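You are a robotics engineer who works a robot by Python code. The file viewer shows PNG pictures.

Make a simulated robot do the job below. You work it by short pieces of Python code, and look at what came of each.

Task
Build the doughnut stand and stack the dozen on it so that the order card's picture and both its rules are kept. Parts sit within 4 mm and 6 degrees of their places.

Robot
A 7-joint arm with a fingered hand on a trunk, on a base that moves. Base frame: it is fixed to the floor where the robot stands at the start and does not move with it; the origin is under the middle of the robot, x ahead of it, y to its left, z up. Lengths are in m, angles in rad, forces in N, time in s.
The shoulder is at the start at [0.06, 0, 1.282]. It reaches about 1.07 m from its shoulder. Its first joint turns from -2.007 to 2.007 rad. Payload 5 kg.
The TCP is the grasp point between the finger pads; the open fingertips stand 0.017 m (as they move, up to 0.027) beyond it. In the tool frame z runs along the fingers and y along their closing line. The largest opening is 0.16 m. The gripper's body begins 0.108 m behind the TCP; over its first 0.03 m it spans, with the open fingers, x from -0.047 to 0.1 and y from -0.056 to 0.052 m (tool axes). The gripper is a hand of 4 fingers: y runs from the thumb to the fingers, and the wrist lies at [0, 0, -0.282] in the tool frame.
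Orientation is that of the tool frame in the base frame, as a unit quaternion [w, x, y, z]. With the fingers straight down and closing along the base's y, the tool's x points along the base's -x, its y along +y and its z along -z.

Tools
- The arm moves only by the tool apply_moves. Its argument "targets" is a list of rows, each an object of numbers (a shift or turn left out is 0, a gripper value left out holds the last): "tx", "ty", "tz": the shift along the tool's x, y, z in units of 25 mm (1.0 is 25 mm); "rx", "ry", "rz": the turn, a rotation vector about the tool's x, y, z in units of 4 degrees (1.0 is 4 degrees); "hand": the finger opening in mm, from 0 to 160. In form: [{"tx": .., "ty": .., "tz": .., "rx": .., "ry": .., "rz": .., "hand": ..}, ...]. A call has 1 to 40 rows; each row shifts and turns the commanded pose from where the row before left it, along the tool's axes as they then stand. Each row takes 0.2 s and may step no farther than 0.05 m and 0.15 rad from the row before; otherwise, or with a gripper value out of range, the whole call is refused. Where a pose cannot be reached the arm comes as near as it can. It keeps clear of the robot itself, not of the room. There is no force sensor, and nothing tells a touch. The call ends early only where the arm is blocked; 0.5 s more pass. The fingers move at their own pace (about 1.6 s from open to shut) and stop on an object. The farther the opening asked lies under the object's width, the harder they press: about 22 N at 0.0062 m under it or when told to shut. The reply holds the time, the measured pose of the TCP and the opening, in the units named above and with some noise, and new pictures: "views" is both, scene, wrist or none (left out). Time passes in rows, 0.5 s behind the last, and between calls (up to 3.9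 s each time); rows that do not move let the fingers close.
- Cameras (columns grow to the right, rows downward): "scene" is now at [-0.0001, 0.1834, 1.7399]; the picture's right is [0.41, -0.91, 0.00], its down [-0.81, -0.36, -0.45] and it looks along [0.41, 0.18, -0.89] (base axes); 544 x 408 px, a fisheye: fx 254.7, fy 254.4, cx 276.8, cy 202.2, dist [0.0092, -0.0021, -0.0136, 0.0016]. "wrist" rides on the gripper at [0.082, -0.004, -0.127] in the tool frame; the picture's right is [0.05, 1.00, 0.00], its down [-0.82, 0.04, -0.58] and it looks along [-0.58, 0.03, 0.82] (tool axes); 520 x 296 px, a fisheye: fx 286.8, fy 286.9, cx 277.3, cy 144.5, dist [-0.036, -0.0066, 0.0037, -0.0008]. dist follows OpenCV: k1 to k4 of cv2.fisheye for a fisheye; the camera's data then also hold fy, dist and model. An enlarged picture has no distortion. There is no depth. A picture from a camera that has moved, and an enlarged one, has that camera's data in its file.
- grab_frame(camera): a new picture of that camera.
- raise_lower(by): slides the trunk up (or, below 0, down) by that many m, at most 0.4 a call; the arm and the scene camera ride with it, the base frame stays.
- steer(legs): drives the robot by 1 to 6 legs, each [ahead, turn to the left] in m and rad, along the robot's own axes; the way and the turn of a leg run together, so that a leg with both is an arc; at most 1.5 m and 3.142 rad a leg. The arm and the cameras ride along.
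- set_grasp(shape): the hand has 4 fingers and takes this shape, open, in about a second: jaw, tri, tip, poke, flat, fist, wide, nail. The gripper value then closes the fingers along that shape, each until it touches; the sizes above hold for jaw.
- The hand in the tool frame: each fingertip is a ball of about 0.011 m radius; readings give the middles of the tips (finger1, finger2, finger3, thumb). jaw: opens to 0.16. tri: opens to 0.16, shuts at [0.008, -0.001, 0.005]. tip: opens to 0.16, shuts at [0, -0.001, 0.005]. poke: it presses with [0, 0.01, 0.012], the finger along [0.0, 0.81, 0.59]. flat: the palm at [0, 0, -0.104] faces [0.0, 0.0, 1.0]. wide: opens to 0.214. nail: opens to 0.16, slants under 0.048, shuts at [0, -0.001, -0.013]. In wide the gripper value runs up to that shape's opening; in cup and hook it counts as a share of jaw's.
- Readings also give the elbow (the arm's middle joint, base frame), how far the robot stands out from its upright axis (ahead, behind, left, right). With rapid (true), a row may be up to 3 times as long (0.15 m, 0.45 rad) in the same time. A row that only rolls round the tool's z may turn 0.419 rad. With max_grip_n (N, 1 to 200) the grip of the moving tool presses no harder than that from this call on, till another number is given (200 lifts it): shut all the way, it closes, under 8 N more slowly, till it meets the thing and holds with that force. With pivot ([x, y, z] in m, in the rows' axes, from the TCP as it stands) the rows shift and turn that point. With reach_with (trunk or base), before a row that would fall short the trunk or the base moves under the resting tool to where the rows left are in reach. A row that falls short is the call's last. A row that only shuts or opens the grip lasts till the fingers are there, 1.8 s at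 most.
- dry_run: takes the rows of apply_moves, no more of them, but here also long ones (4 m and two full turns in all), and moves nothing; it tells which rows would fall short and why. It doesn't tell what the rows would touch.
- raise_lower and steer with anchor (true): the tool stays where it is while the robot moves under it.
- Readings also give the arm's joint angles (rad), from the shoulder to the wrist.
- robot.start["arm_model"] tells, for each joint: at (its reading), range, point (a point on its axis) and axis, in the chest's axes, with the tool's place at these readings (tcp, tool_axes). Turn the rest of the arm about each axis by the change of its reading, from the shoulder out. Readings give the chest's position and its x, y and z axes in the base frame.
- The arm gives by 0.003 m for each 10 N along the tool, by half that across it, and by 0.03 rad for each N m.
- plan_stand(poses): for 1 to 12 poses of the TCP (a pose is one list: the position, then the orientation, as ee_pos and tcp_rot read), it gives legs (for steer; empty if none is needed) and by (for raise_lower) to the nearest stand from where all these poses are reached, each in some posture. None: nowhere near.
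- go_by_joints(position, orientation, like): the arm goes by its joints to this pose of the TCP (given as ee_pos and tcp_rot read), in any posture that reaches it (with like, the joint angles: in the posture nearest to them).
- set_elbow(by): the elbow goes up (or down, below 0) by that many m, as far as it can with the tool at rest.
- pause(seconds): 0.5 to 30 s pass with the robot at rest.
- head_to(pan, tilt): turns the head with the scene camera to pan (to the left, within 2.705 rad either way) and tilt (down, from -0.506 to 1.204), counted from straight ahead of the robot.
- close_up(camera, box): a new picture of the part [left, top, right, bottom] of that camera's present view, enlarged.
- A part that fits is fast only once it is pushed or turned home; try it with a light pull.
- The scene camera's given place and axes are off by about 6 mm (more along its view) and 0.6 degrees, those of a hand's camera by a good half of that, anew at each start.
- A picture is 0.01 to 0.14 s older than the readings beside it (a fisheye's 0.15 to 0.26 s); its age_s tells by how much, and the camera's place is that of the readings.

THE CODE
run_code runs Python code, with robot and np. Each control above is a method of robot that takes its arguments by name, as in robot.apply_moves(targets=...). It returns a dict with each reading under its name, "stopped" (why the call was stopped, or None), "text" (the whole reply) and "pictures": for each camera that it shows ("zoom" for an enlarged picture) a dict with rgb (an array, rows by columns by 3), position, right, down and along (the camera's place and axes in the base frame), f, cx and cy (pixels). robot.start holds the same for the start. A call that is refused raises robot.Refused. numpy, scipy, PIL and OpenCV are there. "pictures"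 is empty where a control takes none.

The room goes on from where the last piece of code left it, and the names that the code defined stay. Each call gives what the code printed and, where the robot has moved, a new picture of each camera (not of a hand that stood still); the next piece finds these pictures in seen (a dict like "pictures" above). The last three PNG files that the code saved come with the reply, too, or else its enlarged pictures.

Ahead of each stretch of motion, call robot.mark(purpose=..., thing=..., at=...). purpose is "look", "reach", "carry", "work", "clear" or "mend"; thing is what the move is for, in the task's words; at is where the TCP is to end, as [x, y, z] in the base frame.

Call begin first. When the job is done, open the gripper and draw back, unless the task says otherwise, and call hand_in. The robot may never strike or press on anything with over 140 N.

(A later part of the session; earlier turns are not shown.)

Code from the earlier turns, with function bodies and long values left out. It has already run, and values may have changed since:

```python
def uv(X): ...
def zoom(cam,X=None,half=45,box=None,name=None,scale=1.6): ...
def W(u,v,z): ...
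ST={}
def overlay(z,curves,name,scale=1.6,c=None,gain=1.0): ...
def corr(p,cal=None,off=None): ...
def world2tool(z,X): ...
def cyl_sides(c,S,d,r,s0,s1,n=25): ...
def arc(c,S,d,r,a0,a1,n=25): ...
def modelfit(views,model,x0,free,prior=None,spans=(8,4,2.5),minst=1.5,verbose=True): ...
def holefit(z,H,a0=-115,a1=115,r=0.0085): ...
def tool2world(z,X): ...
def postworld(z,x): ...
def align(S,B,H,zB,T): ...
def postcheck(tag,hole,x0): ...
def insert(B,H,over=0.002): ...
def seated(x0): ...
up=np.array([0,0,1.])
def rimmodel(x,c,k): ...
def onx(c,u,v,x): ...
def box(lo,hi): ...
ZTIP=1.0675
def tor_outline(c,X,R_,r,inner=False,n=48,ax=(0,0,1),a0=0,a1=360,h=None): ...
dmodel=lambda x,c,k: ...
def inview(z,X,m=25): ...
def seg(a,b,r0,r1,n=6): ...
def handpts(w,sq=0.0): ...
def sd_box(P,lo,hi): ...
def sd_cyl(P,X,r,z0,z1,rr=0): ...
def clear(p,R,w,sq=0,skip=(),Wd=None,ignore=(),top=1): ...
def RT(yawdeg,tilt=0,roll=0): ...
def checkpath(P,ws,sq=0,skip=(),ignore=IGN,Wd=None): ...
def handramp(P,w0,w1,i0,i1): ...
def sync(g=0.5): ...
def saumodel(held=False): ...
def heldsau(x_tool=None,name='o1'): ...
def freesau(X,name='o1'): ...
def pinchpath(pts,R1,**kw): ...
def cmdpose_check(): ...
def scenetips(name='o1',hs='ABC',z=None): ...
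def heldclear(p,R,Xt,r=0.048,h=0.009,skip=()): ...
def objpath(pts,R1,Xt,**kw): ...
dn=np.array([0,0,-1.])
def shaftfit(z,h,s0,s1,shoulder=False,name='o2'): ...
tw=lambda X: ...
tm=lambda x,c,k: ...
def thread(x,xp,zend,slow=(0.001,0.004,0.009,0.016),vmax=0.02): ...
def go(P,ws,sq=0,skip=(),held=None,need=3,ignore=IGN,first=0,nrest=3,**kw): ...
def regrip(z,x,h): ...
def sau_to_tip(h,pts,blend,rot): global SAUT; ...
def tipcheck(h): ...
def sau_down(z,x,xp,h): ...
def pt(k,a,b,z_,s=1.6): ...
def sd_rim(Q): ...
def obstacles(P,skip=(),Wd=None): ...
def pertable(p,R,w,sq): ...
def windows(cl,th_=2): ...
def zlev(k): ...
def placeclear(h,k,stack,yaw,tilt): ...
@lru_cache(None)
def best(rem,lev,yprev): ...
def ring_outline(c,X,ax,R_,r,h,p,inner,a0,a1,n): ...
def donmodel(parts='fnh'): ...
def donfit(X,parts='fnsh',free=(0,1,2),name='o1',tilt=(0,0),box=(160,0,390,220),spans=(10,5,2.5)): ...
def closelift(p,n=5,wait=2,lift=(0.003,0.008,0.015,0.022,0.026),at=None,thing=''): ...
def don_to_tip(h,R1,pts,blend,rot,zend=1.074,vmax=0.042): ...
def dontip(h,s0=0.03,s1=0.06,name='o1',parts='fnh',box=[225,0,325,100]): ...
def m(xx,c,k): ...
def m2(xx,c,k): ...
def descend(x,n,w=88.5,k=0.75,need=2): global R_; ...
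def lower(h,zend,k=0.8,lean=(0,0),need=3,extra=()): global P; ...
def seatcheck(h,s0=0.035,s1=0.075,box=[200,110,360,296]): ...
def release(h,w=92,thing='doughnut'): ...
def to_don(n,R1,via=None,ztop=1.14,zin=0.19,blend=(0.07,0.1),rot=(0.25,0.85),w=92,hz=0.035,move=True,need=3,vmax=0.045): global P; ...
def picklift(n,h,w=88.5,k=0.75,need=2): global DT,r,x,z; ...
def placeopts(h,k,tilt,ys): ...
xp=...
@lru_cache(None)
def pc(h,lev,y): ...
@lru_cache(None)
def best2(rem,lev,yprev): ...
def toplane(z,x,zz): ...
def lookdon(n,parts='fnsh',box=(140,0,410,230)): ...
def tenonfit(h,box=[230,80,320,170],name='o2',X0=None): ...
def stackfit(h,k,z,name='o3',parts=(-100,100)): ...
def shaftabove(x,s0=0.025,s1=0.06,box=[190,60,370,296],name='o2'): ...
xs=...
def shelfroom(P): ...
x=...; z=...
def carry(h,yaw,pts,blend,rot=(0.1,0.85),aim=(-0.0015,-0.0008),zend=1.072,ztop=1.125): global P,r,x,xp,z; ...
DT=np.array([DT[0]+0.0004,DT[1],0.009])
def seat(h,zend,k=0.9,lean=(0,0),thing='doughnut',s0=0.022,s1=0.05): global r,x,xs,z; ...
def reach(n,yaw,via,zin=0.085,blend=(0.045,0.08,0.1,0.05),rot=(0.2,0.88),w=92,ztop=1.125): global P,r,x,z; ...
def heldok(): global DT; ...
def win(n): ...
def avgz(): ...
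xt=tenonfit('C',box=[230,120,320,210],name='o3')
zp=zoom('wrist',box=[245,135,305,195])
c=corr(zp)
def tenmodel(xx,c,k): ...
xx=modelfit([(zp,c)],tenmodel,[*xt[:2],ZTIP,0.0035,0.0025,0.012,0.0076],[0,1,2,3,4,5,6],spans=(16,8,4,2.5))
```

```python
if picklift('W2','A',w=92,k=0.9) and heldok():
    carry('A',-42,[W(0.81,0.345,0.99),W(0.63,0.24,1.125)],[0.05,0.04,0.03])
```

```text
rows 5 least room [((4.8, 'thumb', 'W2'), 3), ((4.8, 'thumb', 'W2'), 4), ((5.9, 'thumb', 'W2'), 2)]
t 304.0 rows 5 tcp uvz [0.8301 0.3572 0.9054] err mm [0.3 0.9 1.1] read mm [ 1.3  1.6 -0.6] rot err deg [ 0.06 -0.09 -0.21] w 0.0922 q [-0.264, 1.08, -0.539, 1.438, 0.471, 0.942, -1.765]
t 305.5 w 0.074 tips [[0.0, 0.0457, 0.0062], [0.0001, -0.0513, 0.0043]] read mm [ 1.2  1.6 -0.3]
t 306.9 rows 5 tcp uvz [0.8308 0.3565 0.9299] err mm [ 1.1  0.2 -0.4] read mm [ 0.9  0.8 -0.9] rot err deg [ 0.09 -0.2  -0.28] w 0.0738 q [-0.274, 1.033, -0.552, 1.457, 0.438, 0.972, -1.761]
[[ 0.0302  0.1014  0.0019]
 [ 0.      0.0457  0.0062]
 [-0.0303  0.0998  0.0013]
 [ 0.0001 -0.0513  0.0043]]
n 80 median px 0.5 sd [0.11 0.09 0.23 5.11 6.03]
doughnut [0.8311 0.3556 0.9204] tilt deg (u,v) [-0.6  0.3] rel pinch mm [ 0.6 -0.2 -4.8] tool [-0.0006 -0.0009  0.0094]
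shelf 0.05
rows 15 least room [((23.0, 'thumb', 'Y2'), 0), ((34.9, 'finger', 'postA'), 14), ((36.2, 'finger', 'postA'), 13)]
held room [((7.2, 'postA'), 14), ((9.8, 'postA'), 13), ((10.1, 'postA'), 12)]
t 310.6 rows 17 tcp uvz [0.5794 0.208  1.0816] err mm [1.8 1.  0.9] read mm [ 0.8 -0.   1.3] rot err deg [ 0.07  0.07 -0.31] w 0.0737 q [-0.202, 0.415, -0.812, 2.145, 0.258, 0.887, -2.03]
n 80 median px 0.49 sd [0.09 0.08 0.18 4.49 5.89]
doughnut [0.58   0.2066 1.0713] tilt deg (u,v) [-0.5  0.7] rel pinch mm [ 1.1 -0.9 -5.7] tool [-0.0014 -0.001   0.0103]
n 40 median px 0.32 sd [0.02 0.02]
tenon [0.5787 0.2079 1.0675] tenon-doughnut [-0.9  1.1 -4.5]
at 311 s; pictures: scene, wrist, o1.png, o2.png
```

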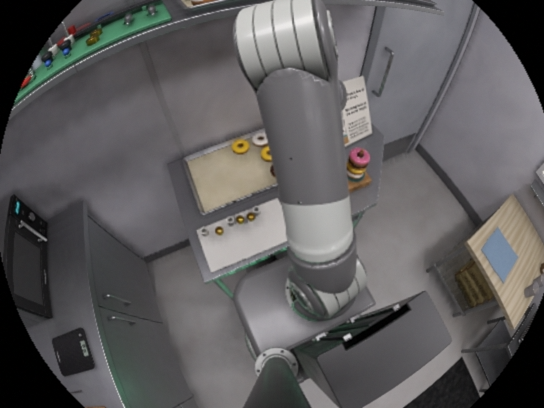

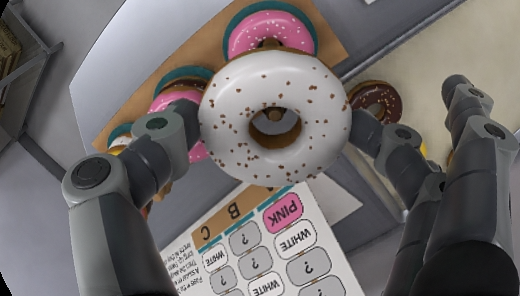

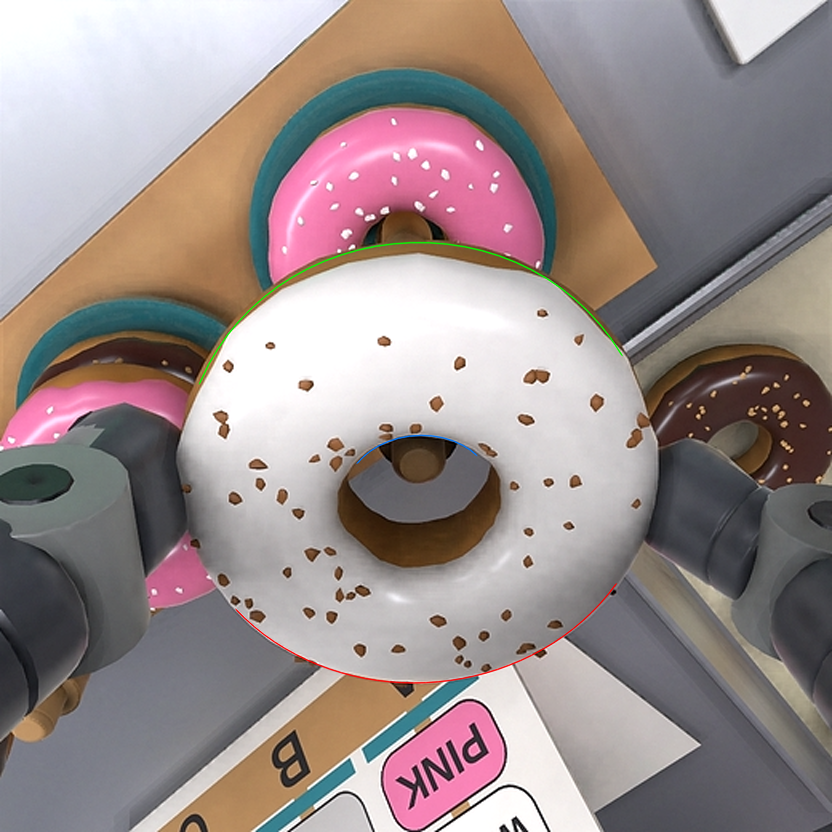

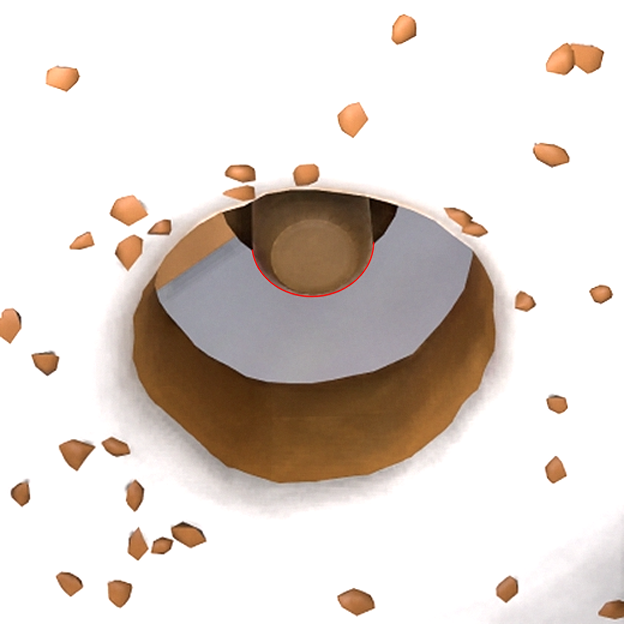

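```python
avgz(); seat('A',0.9675,k=0.8,lean=(-0.0004,0.0004),thing='white doughnut')
```

```text
rows 11 least room [((12.1, 'body', 'postA'), 10), ((15.8, 'body', 'postA'), 9), ((24.1, 'body', 'postA'), 8)]
t 313.2 rows 12 tcp uvz [0.5784 0.2082 0.9759] err mm [ 1.9 -0.   0.3] read mm [0.9 1.5 0.2] rot err deg [-0.01  0.15 -0.2 ] w 0.0737 q [-0.023, 0.621, -0.6, 2.173, 0.581, 0.649, -2.18]
n 56 median px 0.9 sd [0.09 0.08 0.17]
doughnut [0.5795 0.2067 0.9656] tilt deg (u,v) [0. 0.] rel pinch mm [ 1.7 -0.9 -5.7] tool [-0.0019 -0.0007  0.0103]
n 80 median px 0.18 sd [0.16 0.06]
shaft [0.5802 0.2059 0.9656] shaft-doughnut [ 0.7 -0.8  0. ]
t 314.6 w 0.092 tips [[0.0003, 0.0557, 0.0062], [0.0002, -0.0579, 0.0038]] read mm [0.8 1.7 0.1]
n 57 median px 0.87 sd [0.1  0.09 0.15]
doughnut [0.5797 0.2071 0.9653] tilt deg (u,v) [0. 0.] rel pinch mm [ 1.8 -0.8 -5.9] tool [-0.0019 -0.0005  0.0105]
moved in the hand [-0.   0.2  0.3]
n 80 median px 0.24 sd [0.17 0.06]
shaft [0.58   0.2063 0.9653] shaft-doughnut [ 0.3 -0.8  0. ]
at 315 s; pictures: scene, wrist, o1.png, o2.png
```

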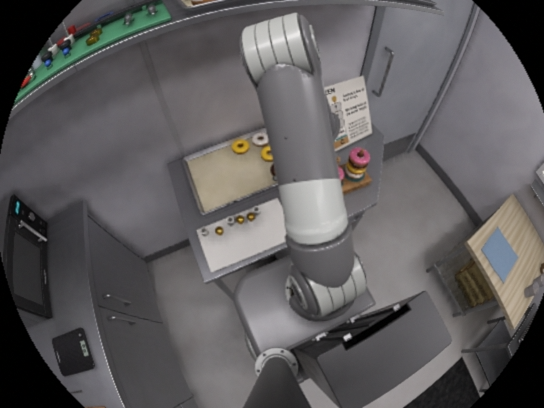

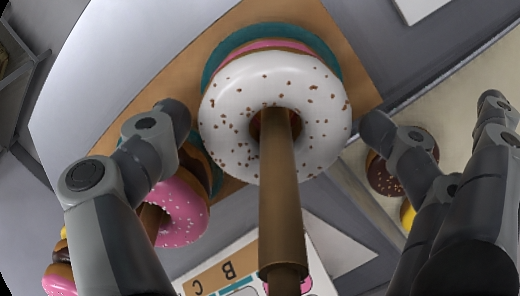

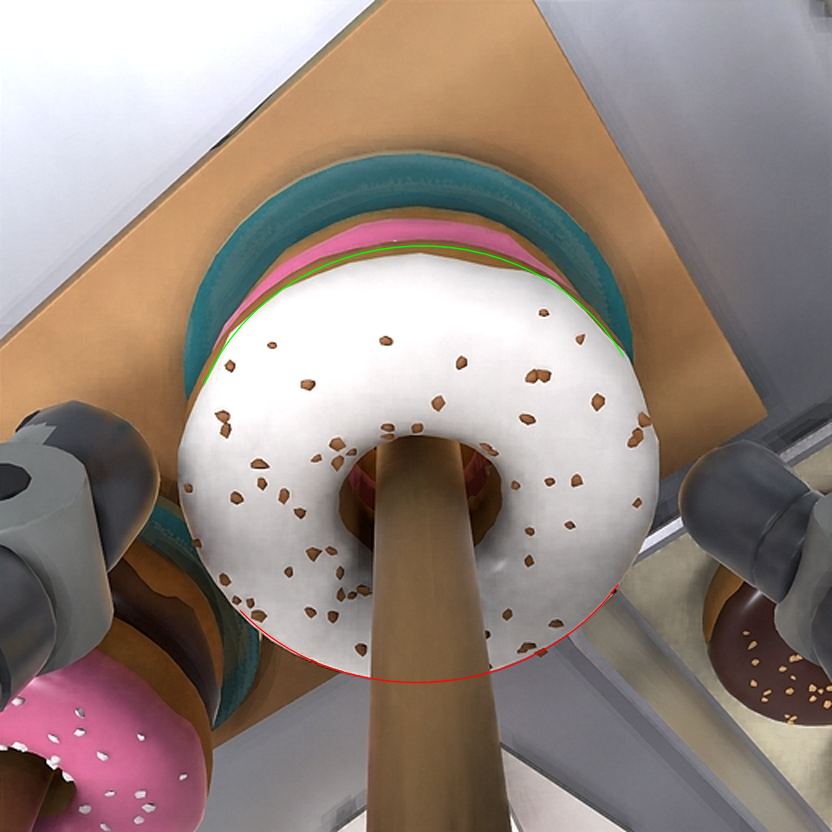

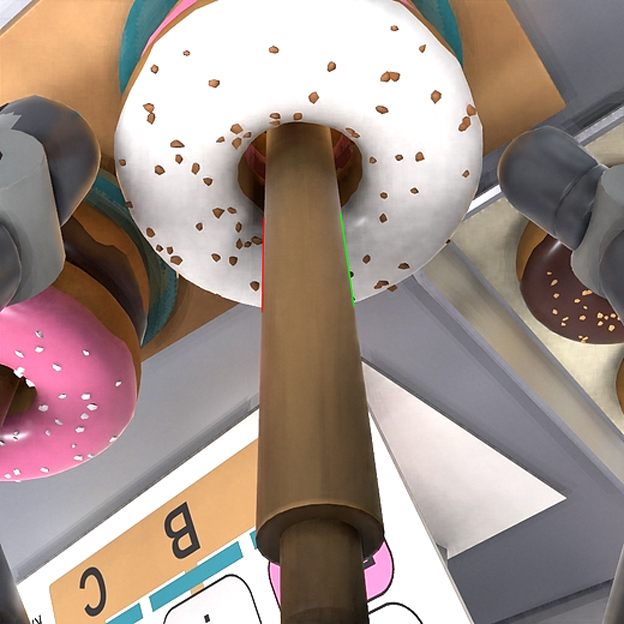

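```python
print(win('Y1'))
reach('Y1',36,[W(0.63,0.25,1.12),W(0.76,0.31,1.02)],blend=(0.035,0.04,0.08,0.05),ztop=1.12,rot=(0.25,0.9))
```

```text
[(28, 3.1), (32, 6.5), (36, 10.1), (40, 8.7), (44, 6.3)]
shelf 0.049 every row is in reach
fingertips at the last pose, as now be
rows 20 least room [((3.8, 'finger', 'stackA'), 0), ((7.7, 'finger', 'stackA'), 1), ((19.0, 'thumb', 'Y1'), 19)]
t 319.1 rows 22 tcp uvz [0.9292 0.358  0.9376] err mm [ 0.5  0.8 -1.7] read mm [ 1.7  0.3 -0.7] rot err deg [ 0.28  0.2  -0.44] w 0.0924 q [-0.056, 1.244, -0.304, 0.848, -0.021, 1.311, -2.806]
n 104 median px 0.5 sd [0.06 0.08 0.15]
doughnut [0.9311 0.3583 0.8935] tilt deg (u,v) [0. 0.] rel pinch mm [  1.5   0.9 -39.5] tool [-0.0018 -0.0023  0.0441]
from map [ 0.8  0.6 -0.7] rel pinch [  0.3  -0.2 -36.2]
at 319 s; pictures: scene, wrist, o1.png
```

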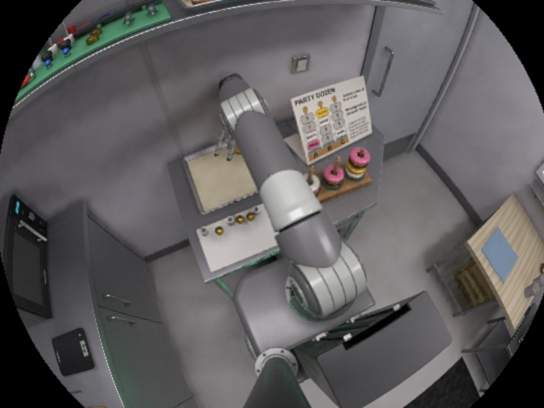

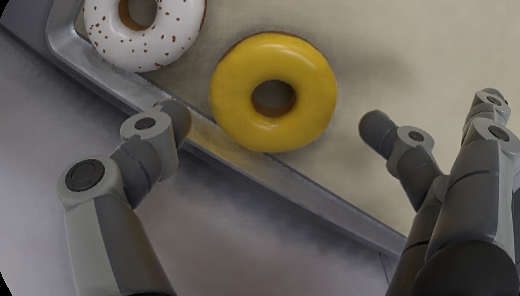

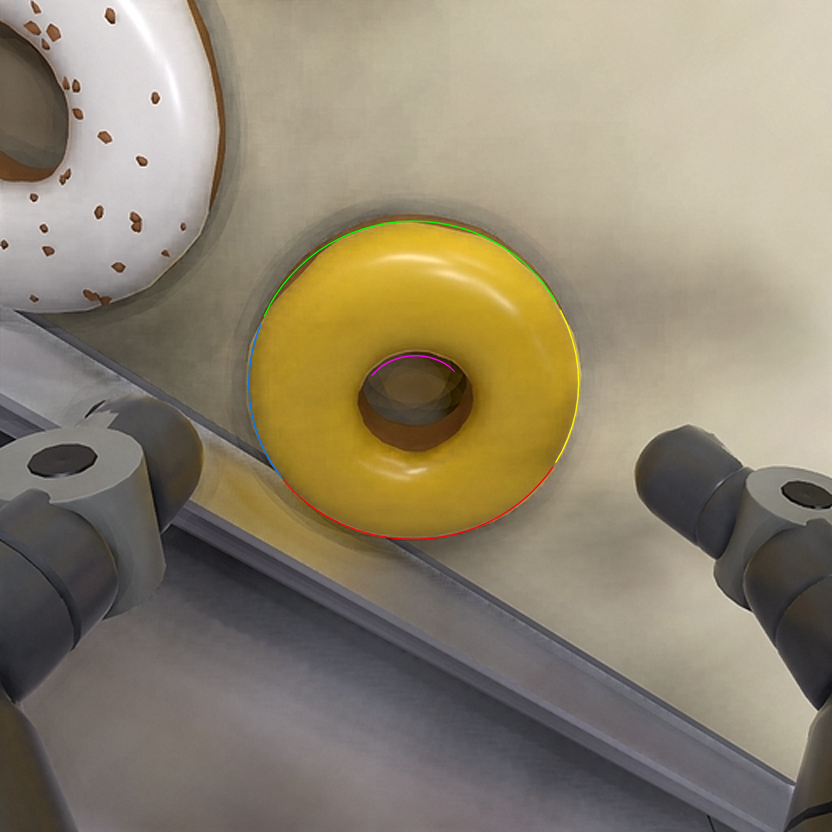

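```python
if picklift('Y1','A',w=92,k=0.8) and heldok():
    carry('A',-35,[W(0.91,0.35,0.985),W(0.76,0.31,1.02),W(0.63,0.245,1.125)],[0.04,0.08,0.04,0.03],aim=(-0.002,-0.0005))
```

```text
rows 5 least room [((4.7, 'finger', 'Y1'), 3), ((4.7, 'finger', 'Y1'), 4), ((6.2, 'thumb', 'Y1'), 2)]
t 320.4 rows 5 tcp uvz [0.9311 0.3592 0.9034] err mm [ 2.1  2.2 -0.9] read mm [ 2.   1.3 -1.3] rot err deg [ 0.14  0.22 -0.49] w 0.0924 q [-0.058, 1.311, -0.318, 0.806, 0.016, 1.285, -2.801]
t 322.1 w 0.0759 tips [[-0.0001, 0.0467, 0.0059], [-0.0004, -0.0525, 0.0043]] read mm [ 2.   1.4 -0.9]
t 323.5 rows 5 tcp uvz [0.9298 0.3589 0.9301] err mm [ 0.9  1.9 -0.2] read mm [ 0.5  1.4 -1.5] rot err deg [ 0.27  0.13 -0.46] w 0.0759 q [-0.061, 1.258, -0.318, 0.845, 0.0, 1.302, -2.81]
[[ 0.0298  0.1063 -0.0011]
 [-0.0001  0.0467  0.0059]
 [-0.03    0.0996  0.0024]
 [-0.0004 -0.0525  0.0043]]
n 80 median px 0.89 sd [0.09 0.1  0.18 6.97 6.11]
doughnut [0.9306 0.3595 0.919 ] tilt deg (u,v) [-3.  -2.2] rel pinch mm [ 0.3  1.2 -6.5] tool [-0.001  -0.0003  0.0111]
shelf 0.048
rows 18 least room [((20.7, 'thumb', 'W1'), 0), ((28.8, 'body', 'wall'), 1), ((34.6, 'finger', 'postA'), 17)]
held room [((7.4, 'postA'), 17), ((10.0, 'postA'), 16), ((10.3, 'postA'), 15)]
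t 327.7 rows 20 tcp uvz [0.5768 0.2063 1.0807] err mm [ 0.5 -0.7 -1.8] read mm [-0.2  0.1 -0.4] rot err deg [ 0.24 -0.03 -0.58] w 0.0758 q [-0.195, 0.407, -0.801, 2.149, 0.241, 0.883, -2.142]
n 80 median px 0.42 sd [0.07 0.06 0.13 3.3  4.21]
doughnut [0.5753 0.2067 1.0731] tilt deg (u,v) [-0.8  0.8] rel pinch mm [-1.1  1.1 -2.9] tool [ 0.0015 -0.0007  0.0075]
n 40 median px 0.55 sd [0.02 0.02]
tenon [0.5777 0.2067 1.0675] tenon-doughnut [ 2.7 -0.2 -6.3]
at 328 s; pictures: scene, wrist, o1.png, o2.png
```

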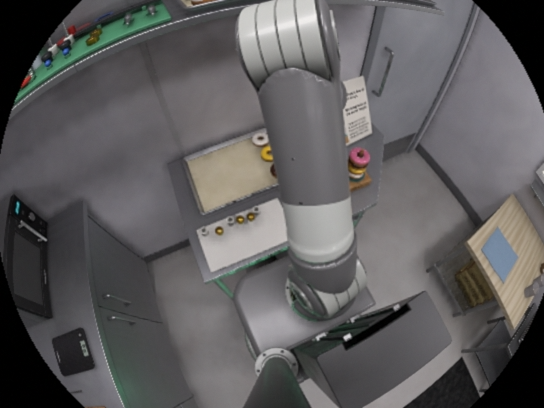

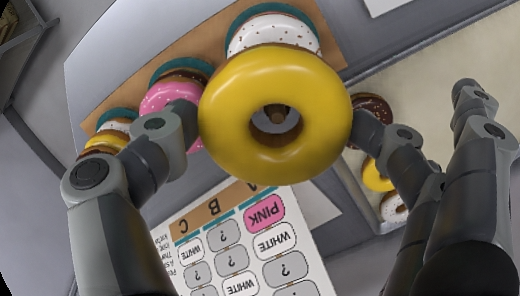

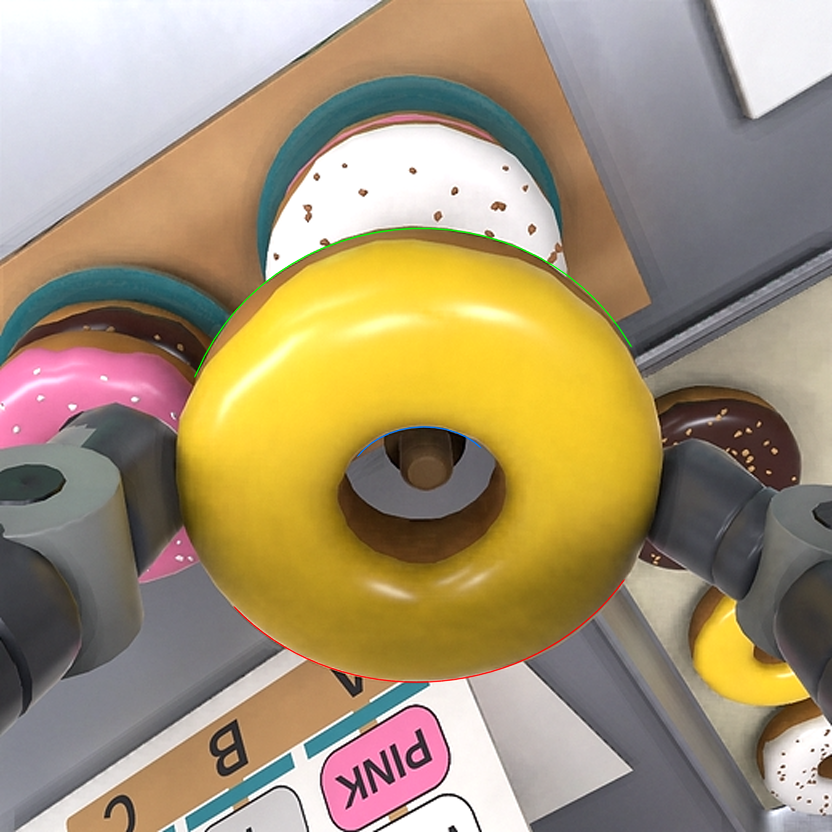

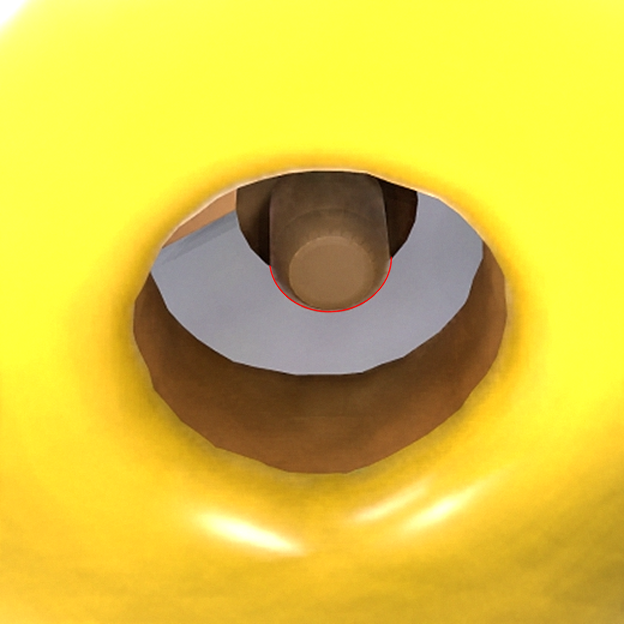

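```python
DT=world2tool(z,x[:3]); avgz(); seat('A',0.9972,k=0.85,thing='yellow doughnut',s0=0.02,s1=0.045)
```

```text
rows 10 least room [((24.0, 'thumb', 'stackB'), 9), ((25.9, 'thumb', 'stackB'), 8), ((30.4, 'thumb', 'stackB'), 7)]
t 330.1 rows 11 tcp uvz [0.5814 0.2072 1.0035] err mm [ 2.8  0.3 -0.7] read mm [ 1.3  0.  -3. ] rot err deg [ 0.22  0.05 -0.54] w 0.0758 q [-0.061, 0.571, -0.648, 2.161, 0.482, 0.71, -2.25]
n 61 median px 0.68 sd [0.07 0.06 0.11]
doughnut [0.5797 0.2077 0.9966] tilt deg (u,v) [0. 0.] rel pinch mm [-1.3  1.1 -2.3] tool [ 0.0017 -0.0008  0.0069]
n 80 median px 0.15 sd [0.14 0.03]
shaft [0.5798 0.2076 0.9966] shaft-doughnut [ 0.2 -0.1  0. ]
t 331.6 w 0.0926 tips [[-0.0003, 0.0566, 0.0063], [0.0, -0.0568, 0.004]] read mm [ 1.5 -0.2 -3.1]
n 60 median px 0.57 sd [0.06 0.06 0.1 ]
doughnut [0.5798 0.2074 0.9962] tilt deg (u,v) [0. 0.] rel pinch mm [-1.3  1.1 -2.5] tool [ 0.0016 -0.0008  0.0071]
moved in the hand [-0.1 -0.   0.2]
n 80 median px 0.15 sd [0.13 0.03]
shaft [0.5799 0.2074 0.9962] shaft-doughnut [0.  0.1 0. ]
at 332 s; pictures: scene, wrist, o1.png, o2.png
```

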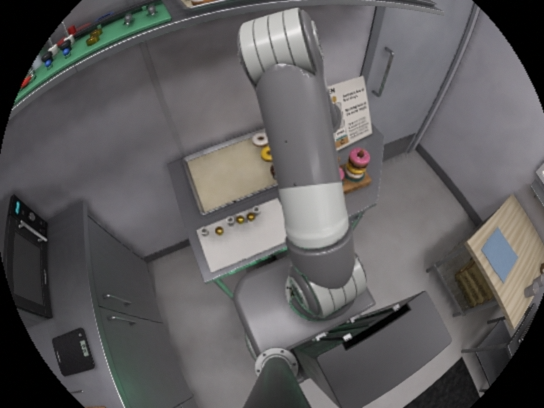

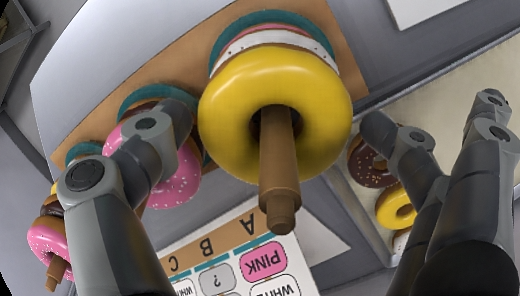

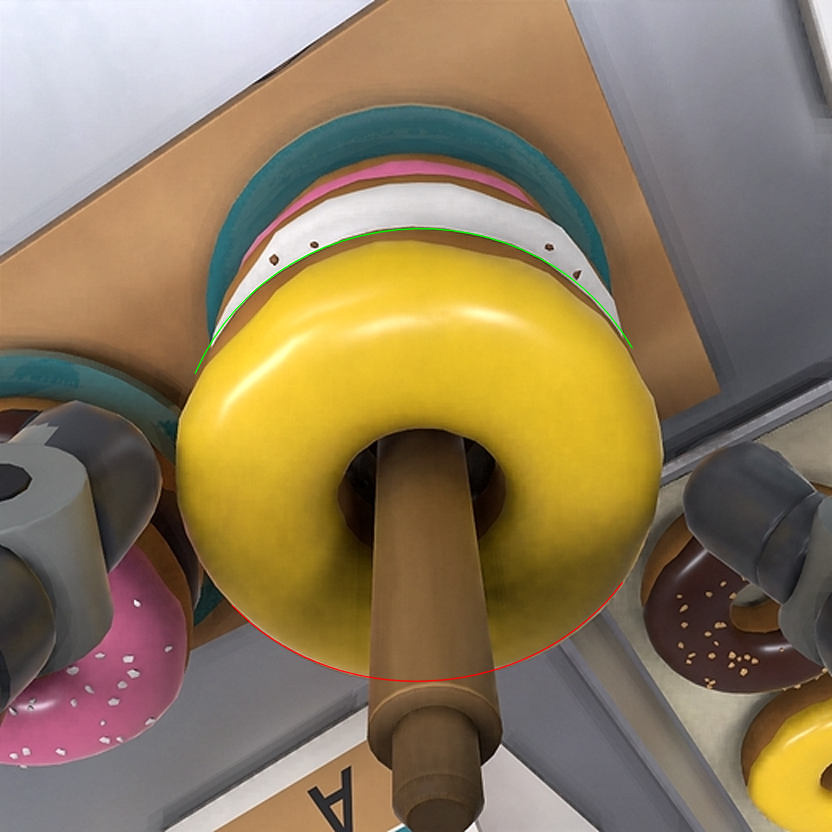

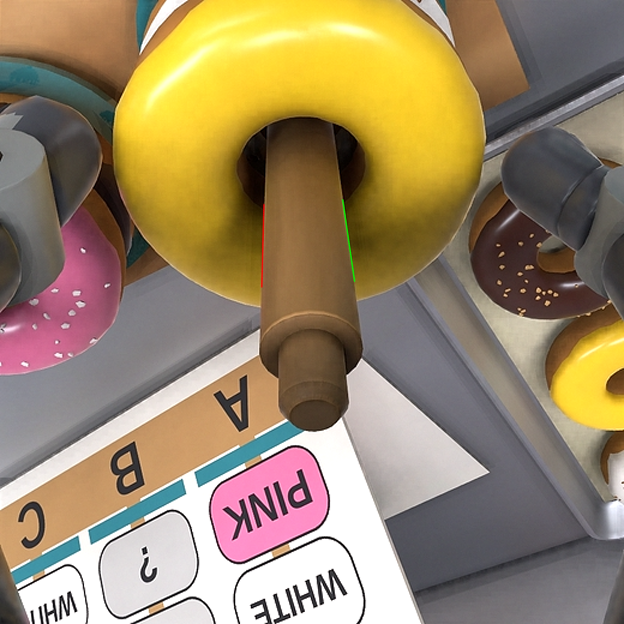

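```python
print(win('W1'))
reach('W1',42,[W(0.63,0.25,1.12),W(0.76,0.28,1.02)],blend=(0.035,0.04,0.08,0.05),ztop=1.12,rot=(0.25,0.9),w=88.5)
```

```text
[(40, 4.0)]
shelf 0.052 every row is in reach
fingertips at the last pose, as now be
rows 20 least room [((4.0, 'finger', 'stackA'), 0), ((6.8, 'finger', 'stackA'), 1), ((17.6, 'thumb', 'stackA'), 2)]
t 336.2 rows 22 tcp uvz [0.9311 0.2575 0.9396] err mm [1.4 1.8 0.3] read mm [1.3 1.8 0.3] rot err deg [-0.05  0.22 -0.5 ] w 0.0882 q [0.148, 1.316, -0.161, 0.674, -0.216, 1.412, -3.002]
n 104 median px 0.34 sd [0.05 0.06 0.13]
doughnut [0.9305 0.2568 0.8968] tilt deg (u,v) [0. 0.] rel pinch mm [ -1.   -0.1 -38.2] tool [ 0.0007 -0.0017  0.0428]
from map [ 0.4  1.7 -0.7] rel pinch [ -1.   -0.1 -38.2]
at 336 s; pictures: scene, wrist, o1.png
```

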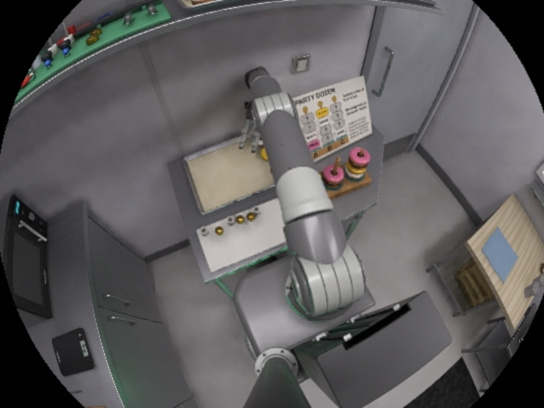

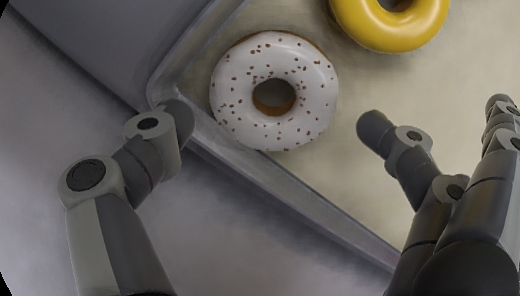

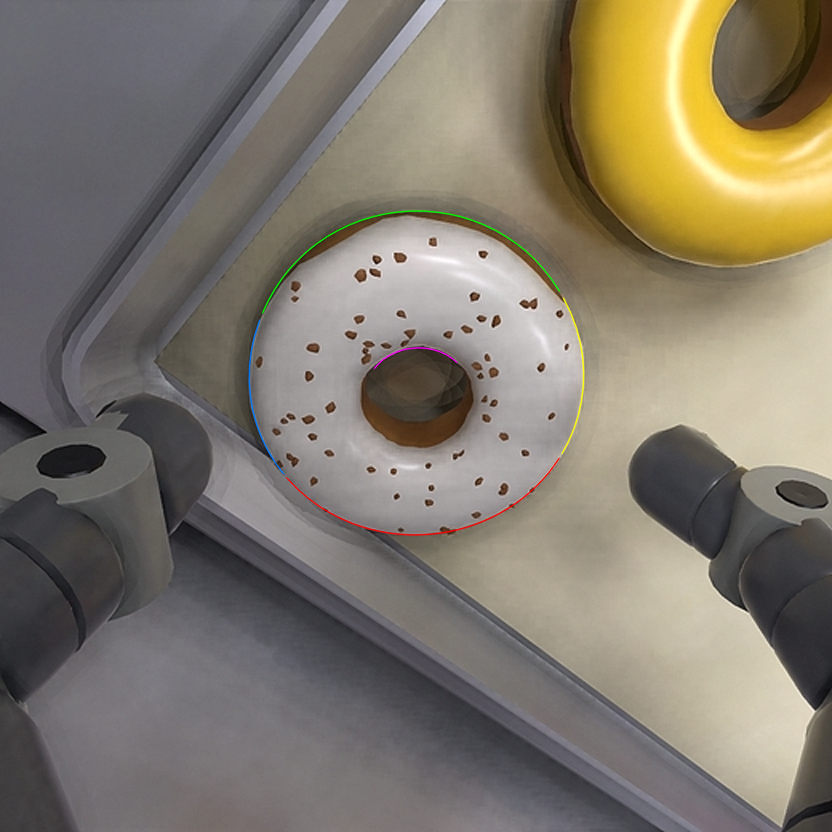

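```python
print(placeopts('B',3,0,range(-80,-40,5)))
if picklift('W1','B',w=88.5,k=0.9,need=1.5) and heldok():
    carry('B',-60,[W(0.91,0.265,0.985),W(0.76,0.28,1.02),W(0.61,0.25,1.13)],[0.04,0.08,0.05,0.03],rot=(0.15,0.85))
```

```text
[(-80, (32.4, 'thumb', 'postB')), (-75, (32.4, 'thumb', 'postB')), (-70, (32.4, 'thumb', 'postB')), (-65, (29.6, 'spare', 'stackA')), (-60, (21.5, 'spare', 'stackA')), (-55, (13.3, 'spare', 'stackA')), (-50, (4.8, 'spare', 'stackA')), (-45, (-3.8, 'spare', 'stackA'))]
rows 5 least room [((2.6, 'thumb', 'W1'), 3), ((2.6, 'thumb', 'W1'), 4), ((3.8, 'thumb', 'W1'), 2)]
t 337.6 rows 5 tcp uvz [0.9308 0.2567 0.9043] err mm [ 2.   1.1 -0. ] read mm [ 0.5  3.3 -0.5] rot err deg [-0.09  0.31 -0.44] w 0.0882 q [0.154, 1.379, -0.152, 0.641, -0.208, 1.375, -2.983]
t 339.1 w 0.0749 tips [[-0.0003, 0.0479, 0.0052], [-0.0003, -0.0508, 0.0041]] read mm [ 0.6  3.5 -0.3]
t 340.6 rows 5 tcp uvz [0.9326 0.2574 0.9297] err mm [ 3.8  1.8 -0.7] read mm [ 1.8  2.8 -0. ] rot err deg [ 0.01  0.26 -0.53] w 0.0749 q [0.152, 1.33, -0.152, 0.668, -0.22, 1.4, -2.993]
[[ 0.0299  0.0998  0.0021]
 [-0.0003  0.0479  0.0052]
 [-0.0302  0.106  -0.0001]
 [-0.0003 -0.0508  0.0041]]
n 80 median px 0.53 sd [0.06 0.12 0.23 5.98 4.21]
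doughnut [0.934  0.2573 0.9197] tilt deg (u,v) [ 1.1 -1.5] rel pinch mm [ 0.9  0.5 -5.3] tool [-0.001  -0.0013  0.0099]
shelf 0.05
rows 26 least room [((15.6, 'spare', 'Y2'), 0), ((22.0, 'spare', 'Y2'), 1), ((28.5, 'body', 'wall'), 2)]
held room [((8.3, 'postB'), 25), ((10.9, 'postB'), 24), ((11.2, 'postB'), 23)]
t 346.4 rows 28 tcp uvz [0.5767 0.1003 1.0806] err mm [ 2.3  1.  -0.6] read mm [ 2.3  1.  -0.9] rot err deg [ 0.16  0.19 -0.41] w 0.0749 q [0.244, 0.473, -0.538, 1.962, 0.133, 0.927, -1.798]
n 79 median px 0.45 sd [0.11 0.07 0.21 3.99 4.99]
doughnut [0.5759 0.0991 1.0715] tilt deg (u,v) [-2.2 -1.7] rel pinch mm [-0.1 -0.8 -4.6] tool [-0.0007 -0.0016  0.0091]
n 40 median px 0.4 sd [0.02 0.02]
tenon [0.5746 0.0987 1.0675] tenon-doughnut [-1.  -0.7 -4.7]
at 346 s; pictures: scene, wrist, o1.png, o2.png
```

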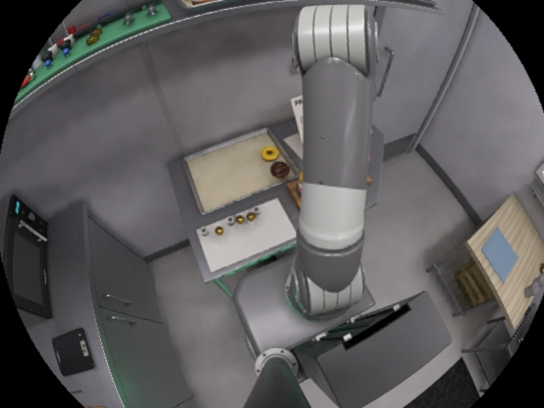

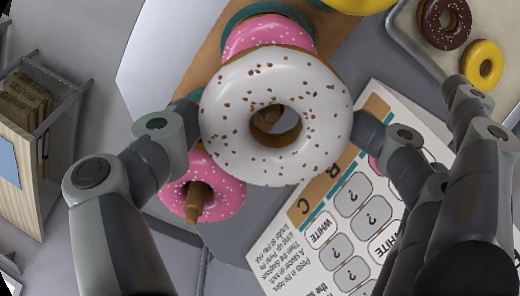

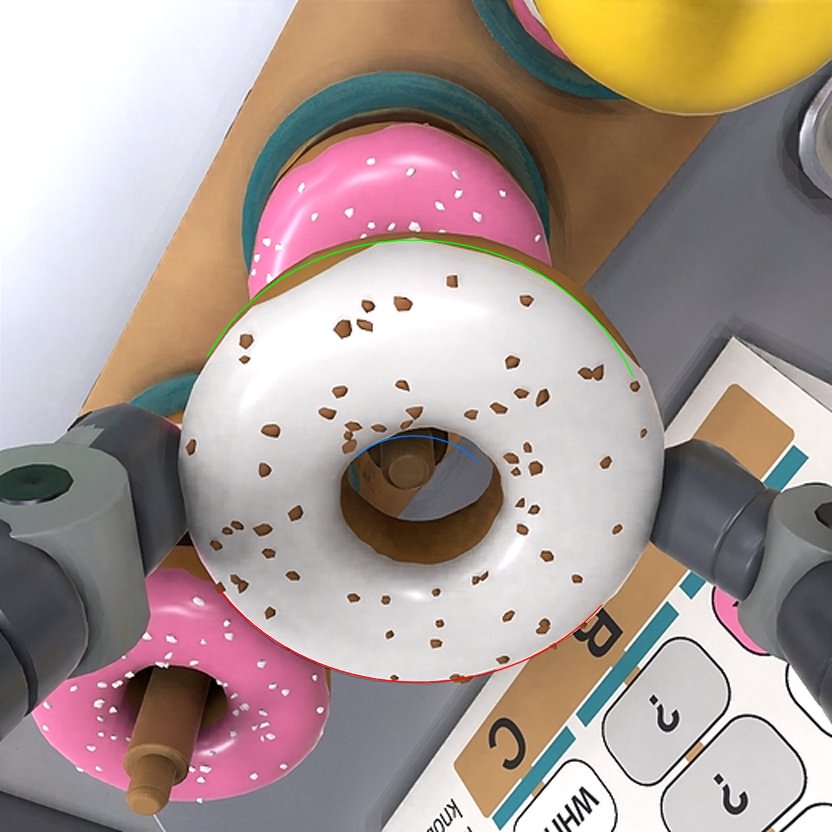

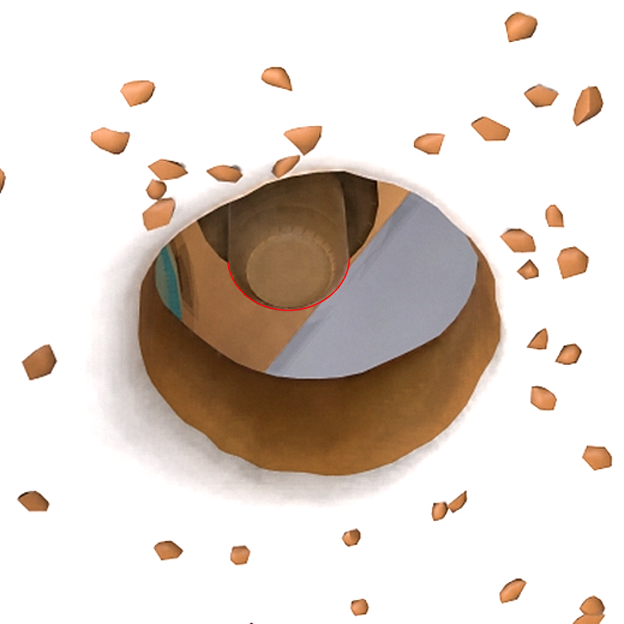

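```python
z,x=donfit(ST['mp']+ST['mR']@np.array([0.0008,-0.0005,0.008]),'fnsh',free=(0,1,2),spans=(5,3,2.5)); print('tenon-doughnut',(1000*uv(xp-x[:3])).round(1))
```

```text
n 104 median px 0.4 sd [0.05 0.04 0.08]
doughnut [0.5758 0.1011 1.0731] tilt deg (u,v) [0. 0.] rel pinch mm [-0.2  1.2 -2.9] tool [ 0.0012 -0.0005  0.0075]
tenon-doughnut [-1.2 -2.5 -5.6]
at 346 s; pictures: o1.png
```

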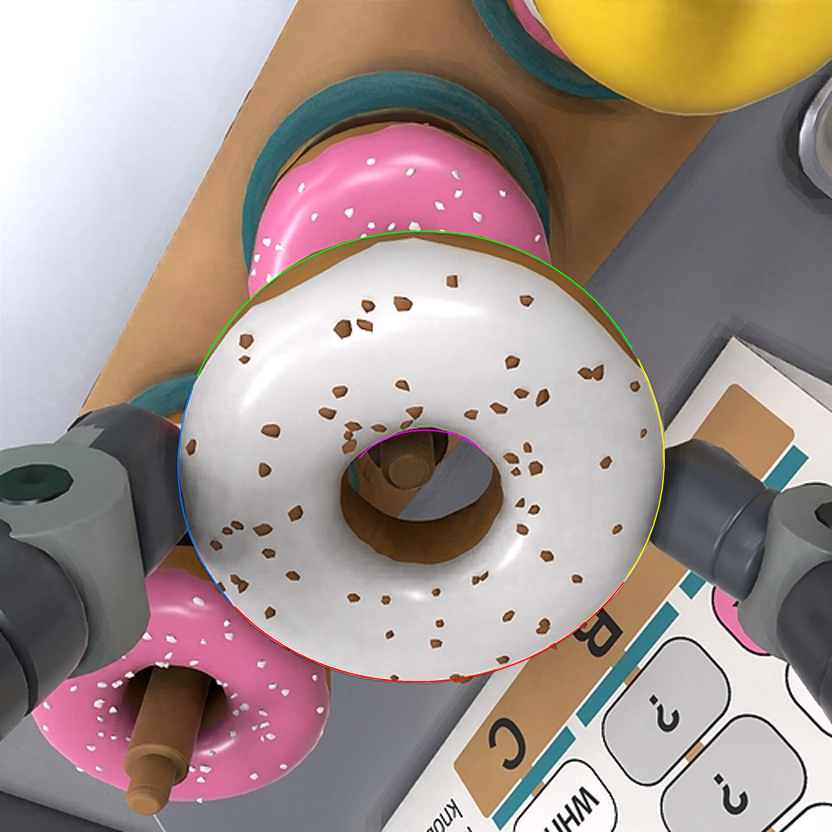

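```python
DT=world2tool(z,x[:3]); avgz(); seat('B',0.9975,k=0.85,thing='white doughnut',s0=0.02,s1=0.045)
```

```text
rows 10 least room [((21.0, 'spare', 'stackA'), 9), ((21.7, 'spare', 'stackA'), 8), ((23.2, 'spare', 'stackA'), 7)]
t 348.7 rows 11 tcp uvz [0.5762 0.0961 1.0033] err mm [ 2.8 -1.1 -1.4] read mm [ 2.2 -1.6 -0.7] rot err deg [-0.   -0.14 -0.49] w 0.0749 q [0.312, 0.613, -0.466, 1.984, 0.309, 0.749, -1.859]
n 64 median px 0.63 sd [0.1  0.06 0.11]
doughnut [0.5767 0.0946 0.9933] tilt deg (u,v) [0. 0.] rel pinch mm [ 1.2 -1.1 -5.4] tool [-0.0015 -0.0006  0.01  ]
n 80 median px 0.24 sd [0.14 0.1 ]
shaft [0.5761 0.0968 0.9933] shaft-doughnut [-0.6  2.2  0. ]
NOT RELEASED
at 349 s; pictures: scene, wrist, o1.png, o2.png
```

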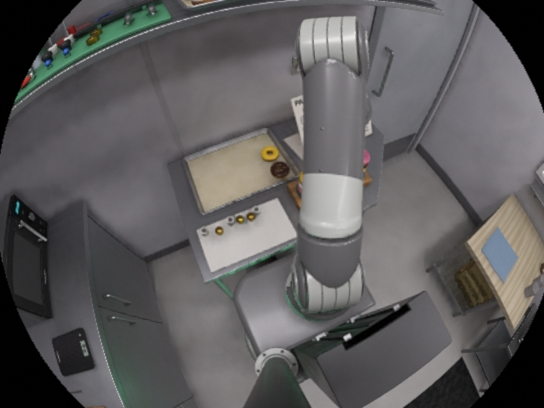

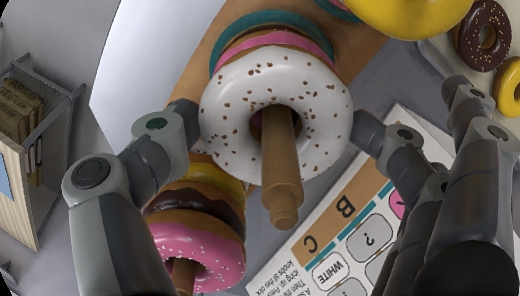

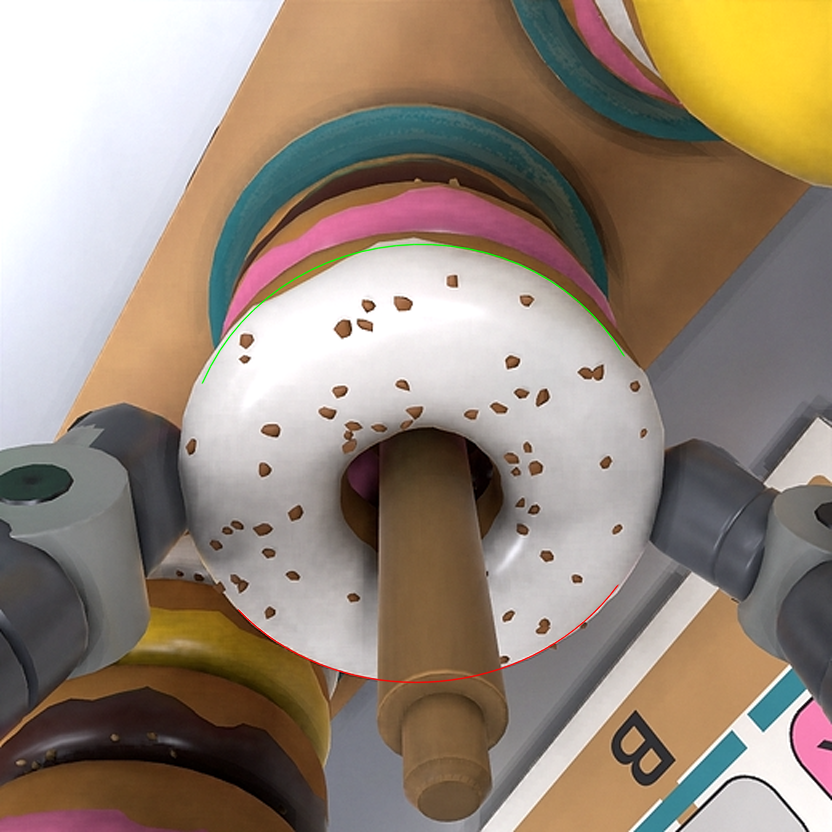

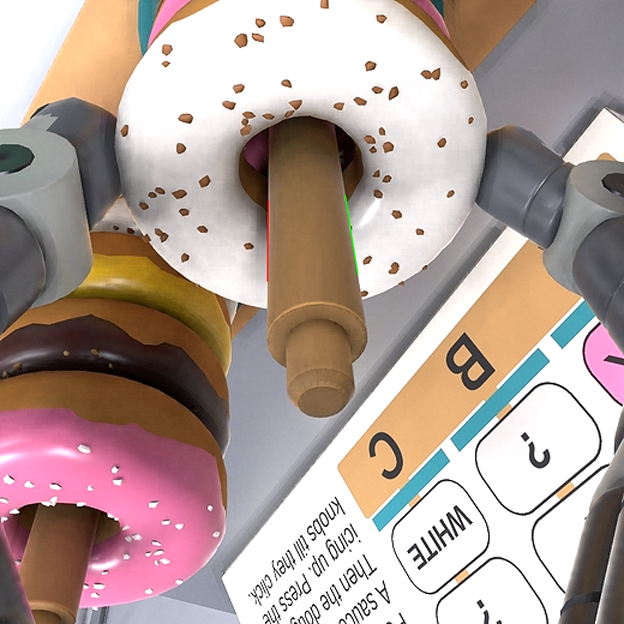

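```python
X=tool2world(z,DT); print(uv(X),(1000*uv(xs[:3]-X)).round(1))
if np.linalg.norm((xs[:3]-X)[:2])<0.0022:
    release('B',thing='white doughnut')
    z,x=donfit(X,'fnsh',free=(0,1,2),spans=(4,2.5,2.5)); print((1000*(world2tool(z,x[:3])-DT)).round(1)); xs=shaftabove(x,0.02,0.045)
print(win('Y2'),win('C3'))
```

```text
[0.5753 0.0969 0.9958] [ 0.7 -0.1 -2.5]
t 350.2 w 0.0919 tips [[0.0001, 0.0562, 0.0059], [0.0001, -0.0577, 0.0034]] read mm [ 2.1 -1.1 -0.3]
n 100 median px 0.39 sd [0.05 0.04 0.08]
doughnut [0.5756 0.0974 0.9953] tilt deg (u,v) [0. 0.] rel pinch mm [ 0.   1.3 -3.8] tool [ 0.0011 -0.0003  0.0084]
[-0.   0.2  0.9]
n 80 median px 0.23 sd [0.13 0.09]
shaft [0.5756 0.0976 0.9953] shaft-doughnut [0.  0.2 0. ]
[(-60, 3.6), (-56, 7.1), (-52, 10.4), (-48, 7.9), (-44, 5.6), (-40, 3.4), (40, 3.4), (44, 3.0)] [(44, 4.6)]
at 350 s; pictures: scene, wrist, o1.png, o2.png
```

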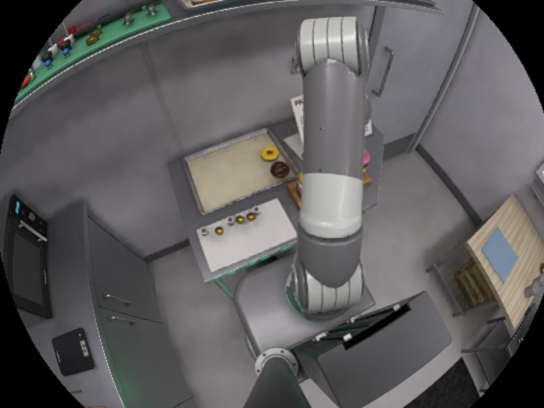

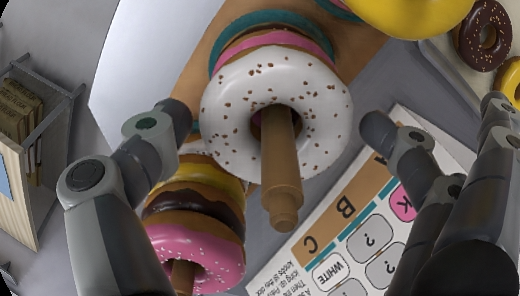

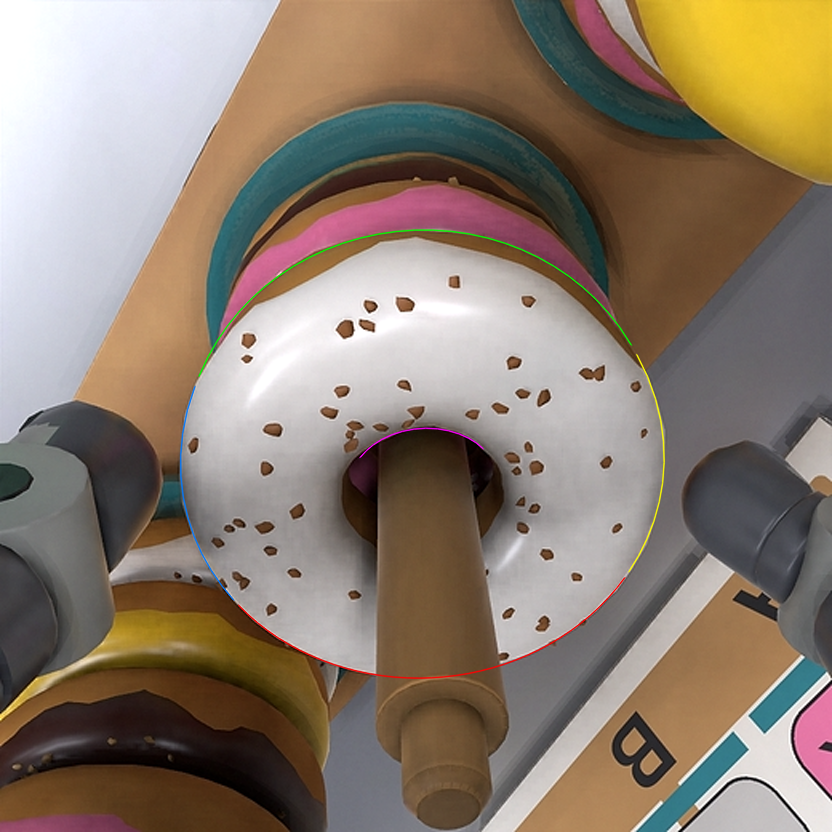

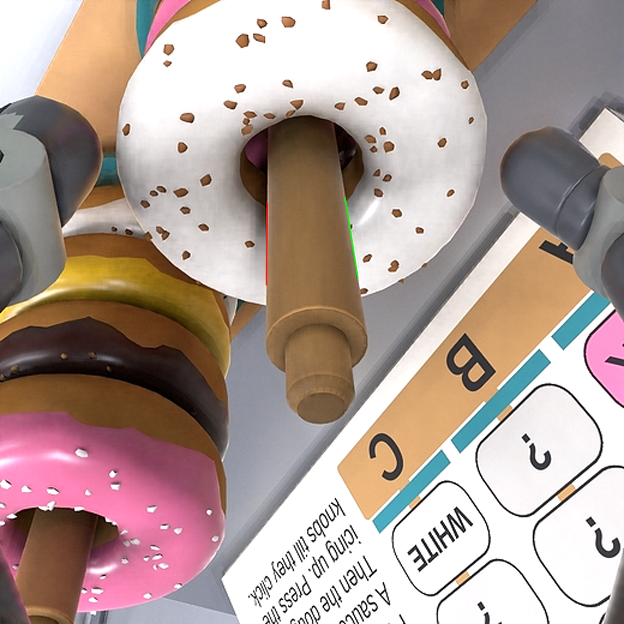

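```python
reach('Y2',-52,[W(0.62,0.23,1.125)],zin=0.10,blend=(0.04,0.06,0.06))
```

```text
shelf 0.051 every row is in reach
fingertips at the last pose, as now be
rows 16 least room [((3.3, 'finger', 'stackB'), 0), ((10.6, 'finger', 'stackB'), 1), ((19.0, 'thumb', 'Y2'), 15)]
t 353.9 rows 18 tcp uvz [0.8326 0.2552 0.9394] err mm [1.7 0.3 0.1] read mm [ 1.1  2.3 -2.6] rot err deg [ 0.24  0.21 -0.17] w 0.0923 q [0.026, 1.007, -0.34, 1.37, 0.18, 0.958, -1.457]
n 104 median px 0.68 sd [0.07 0.09 0.17]
doughnut [0.8313 0.2534 0.8965] tilt deg (u,v) [0. 0.] rel pinch mm [ -0.7  -1.3 -38.2] tool [-0.0008 -0.0034  0.0428]
from map [ 0.9 -0.9 -0.7] rel pinch [ -0.8  -1.2 -38. ]
at 354 s; pictures: scene, wrist, o1.png
```

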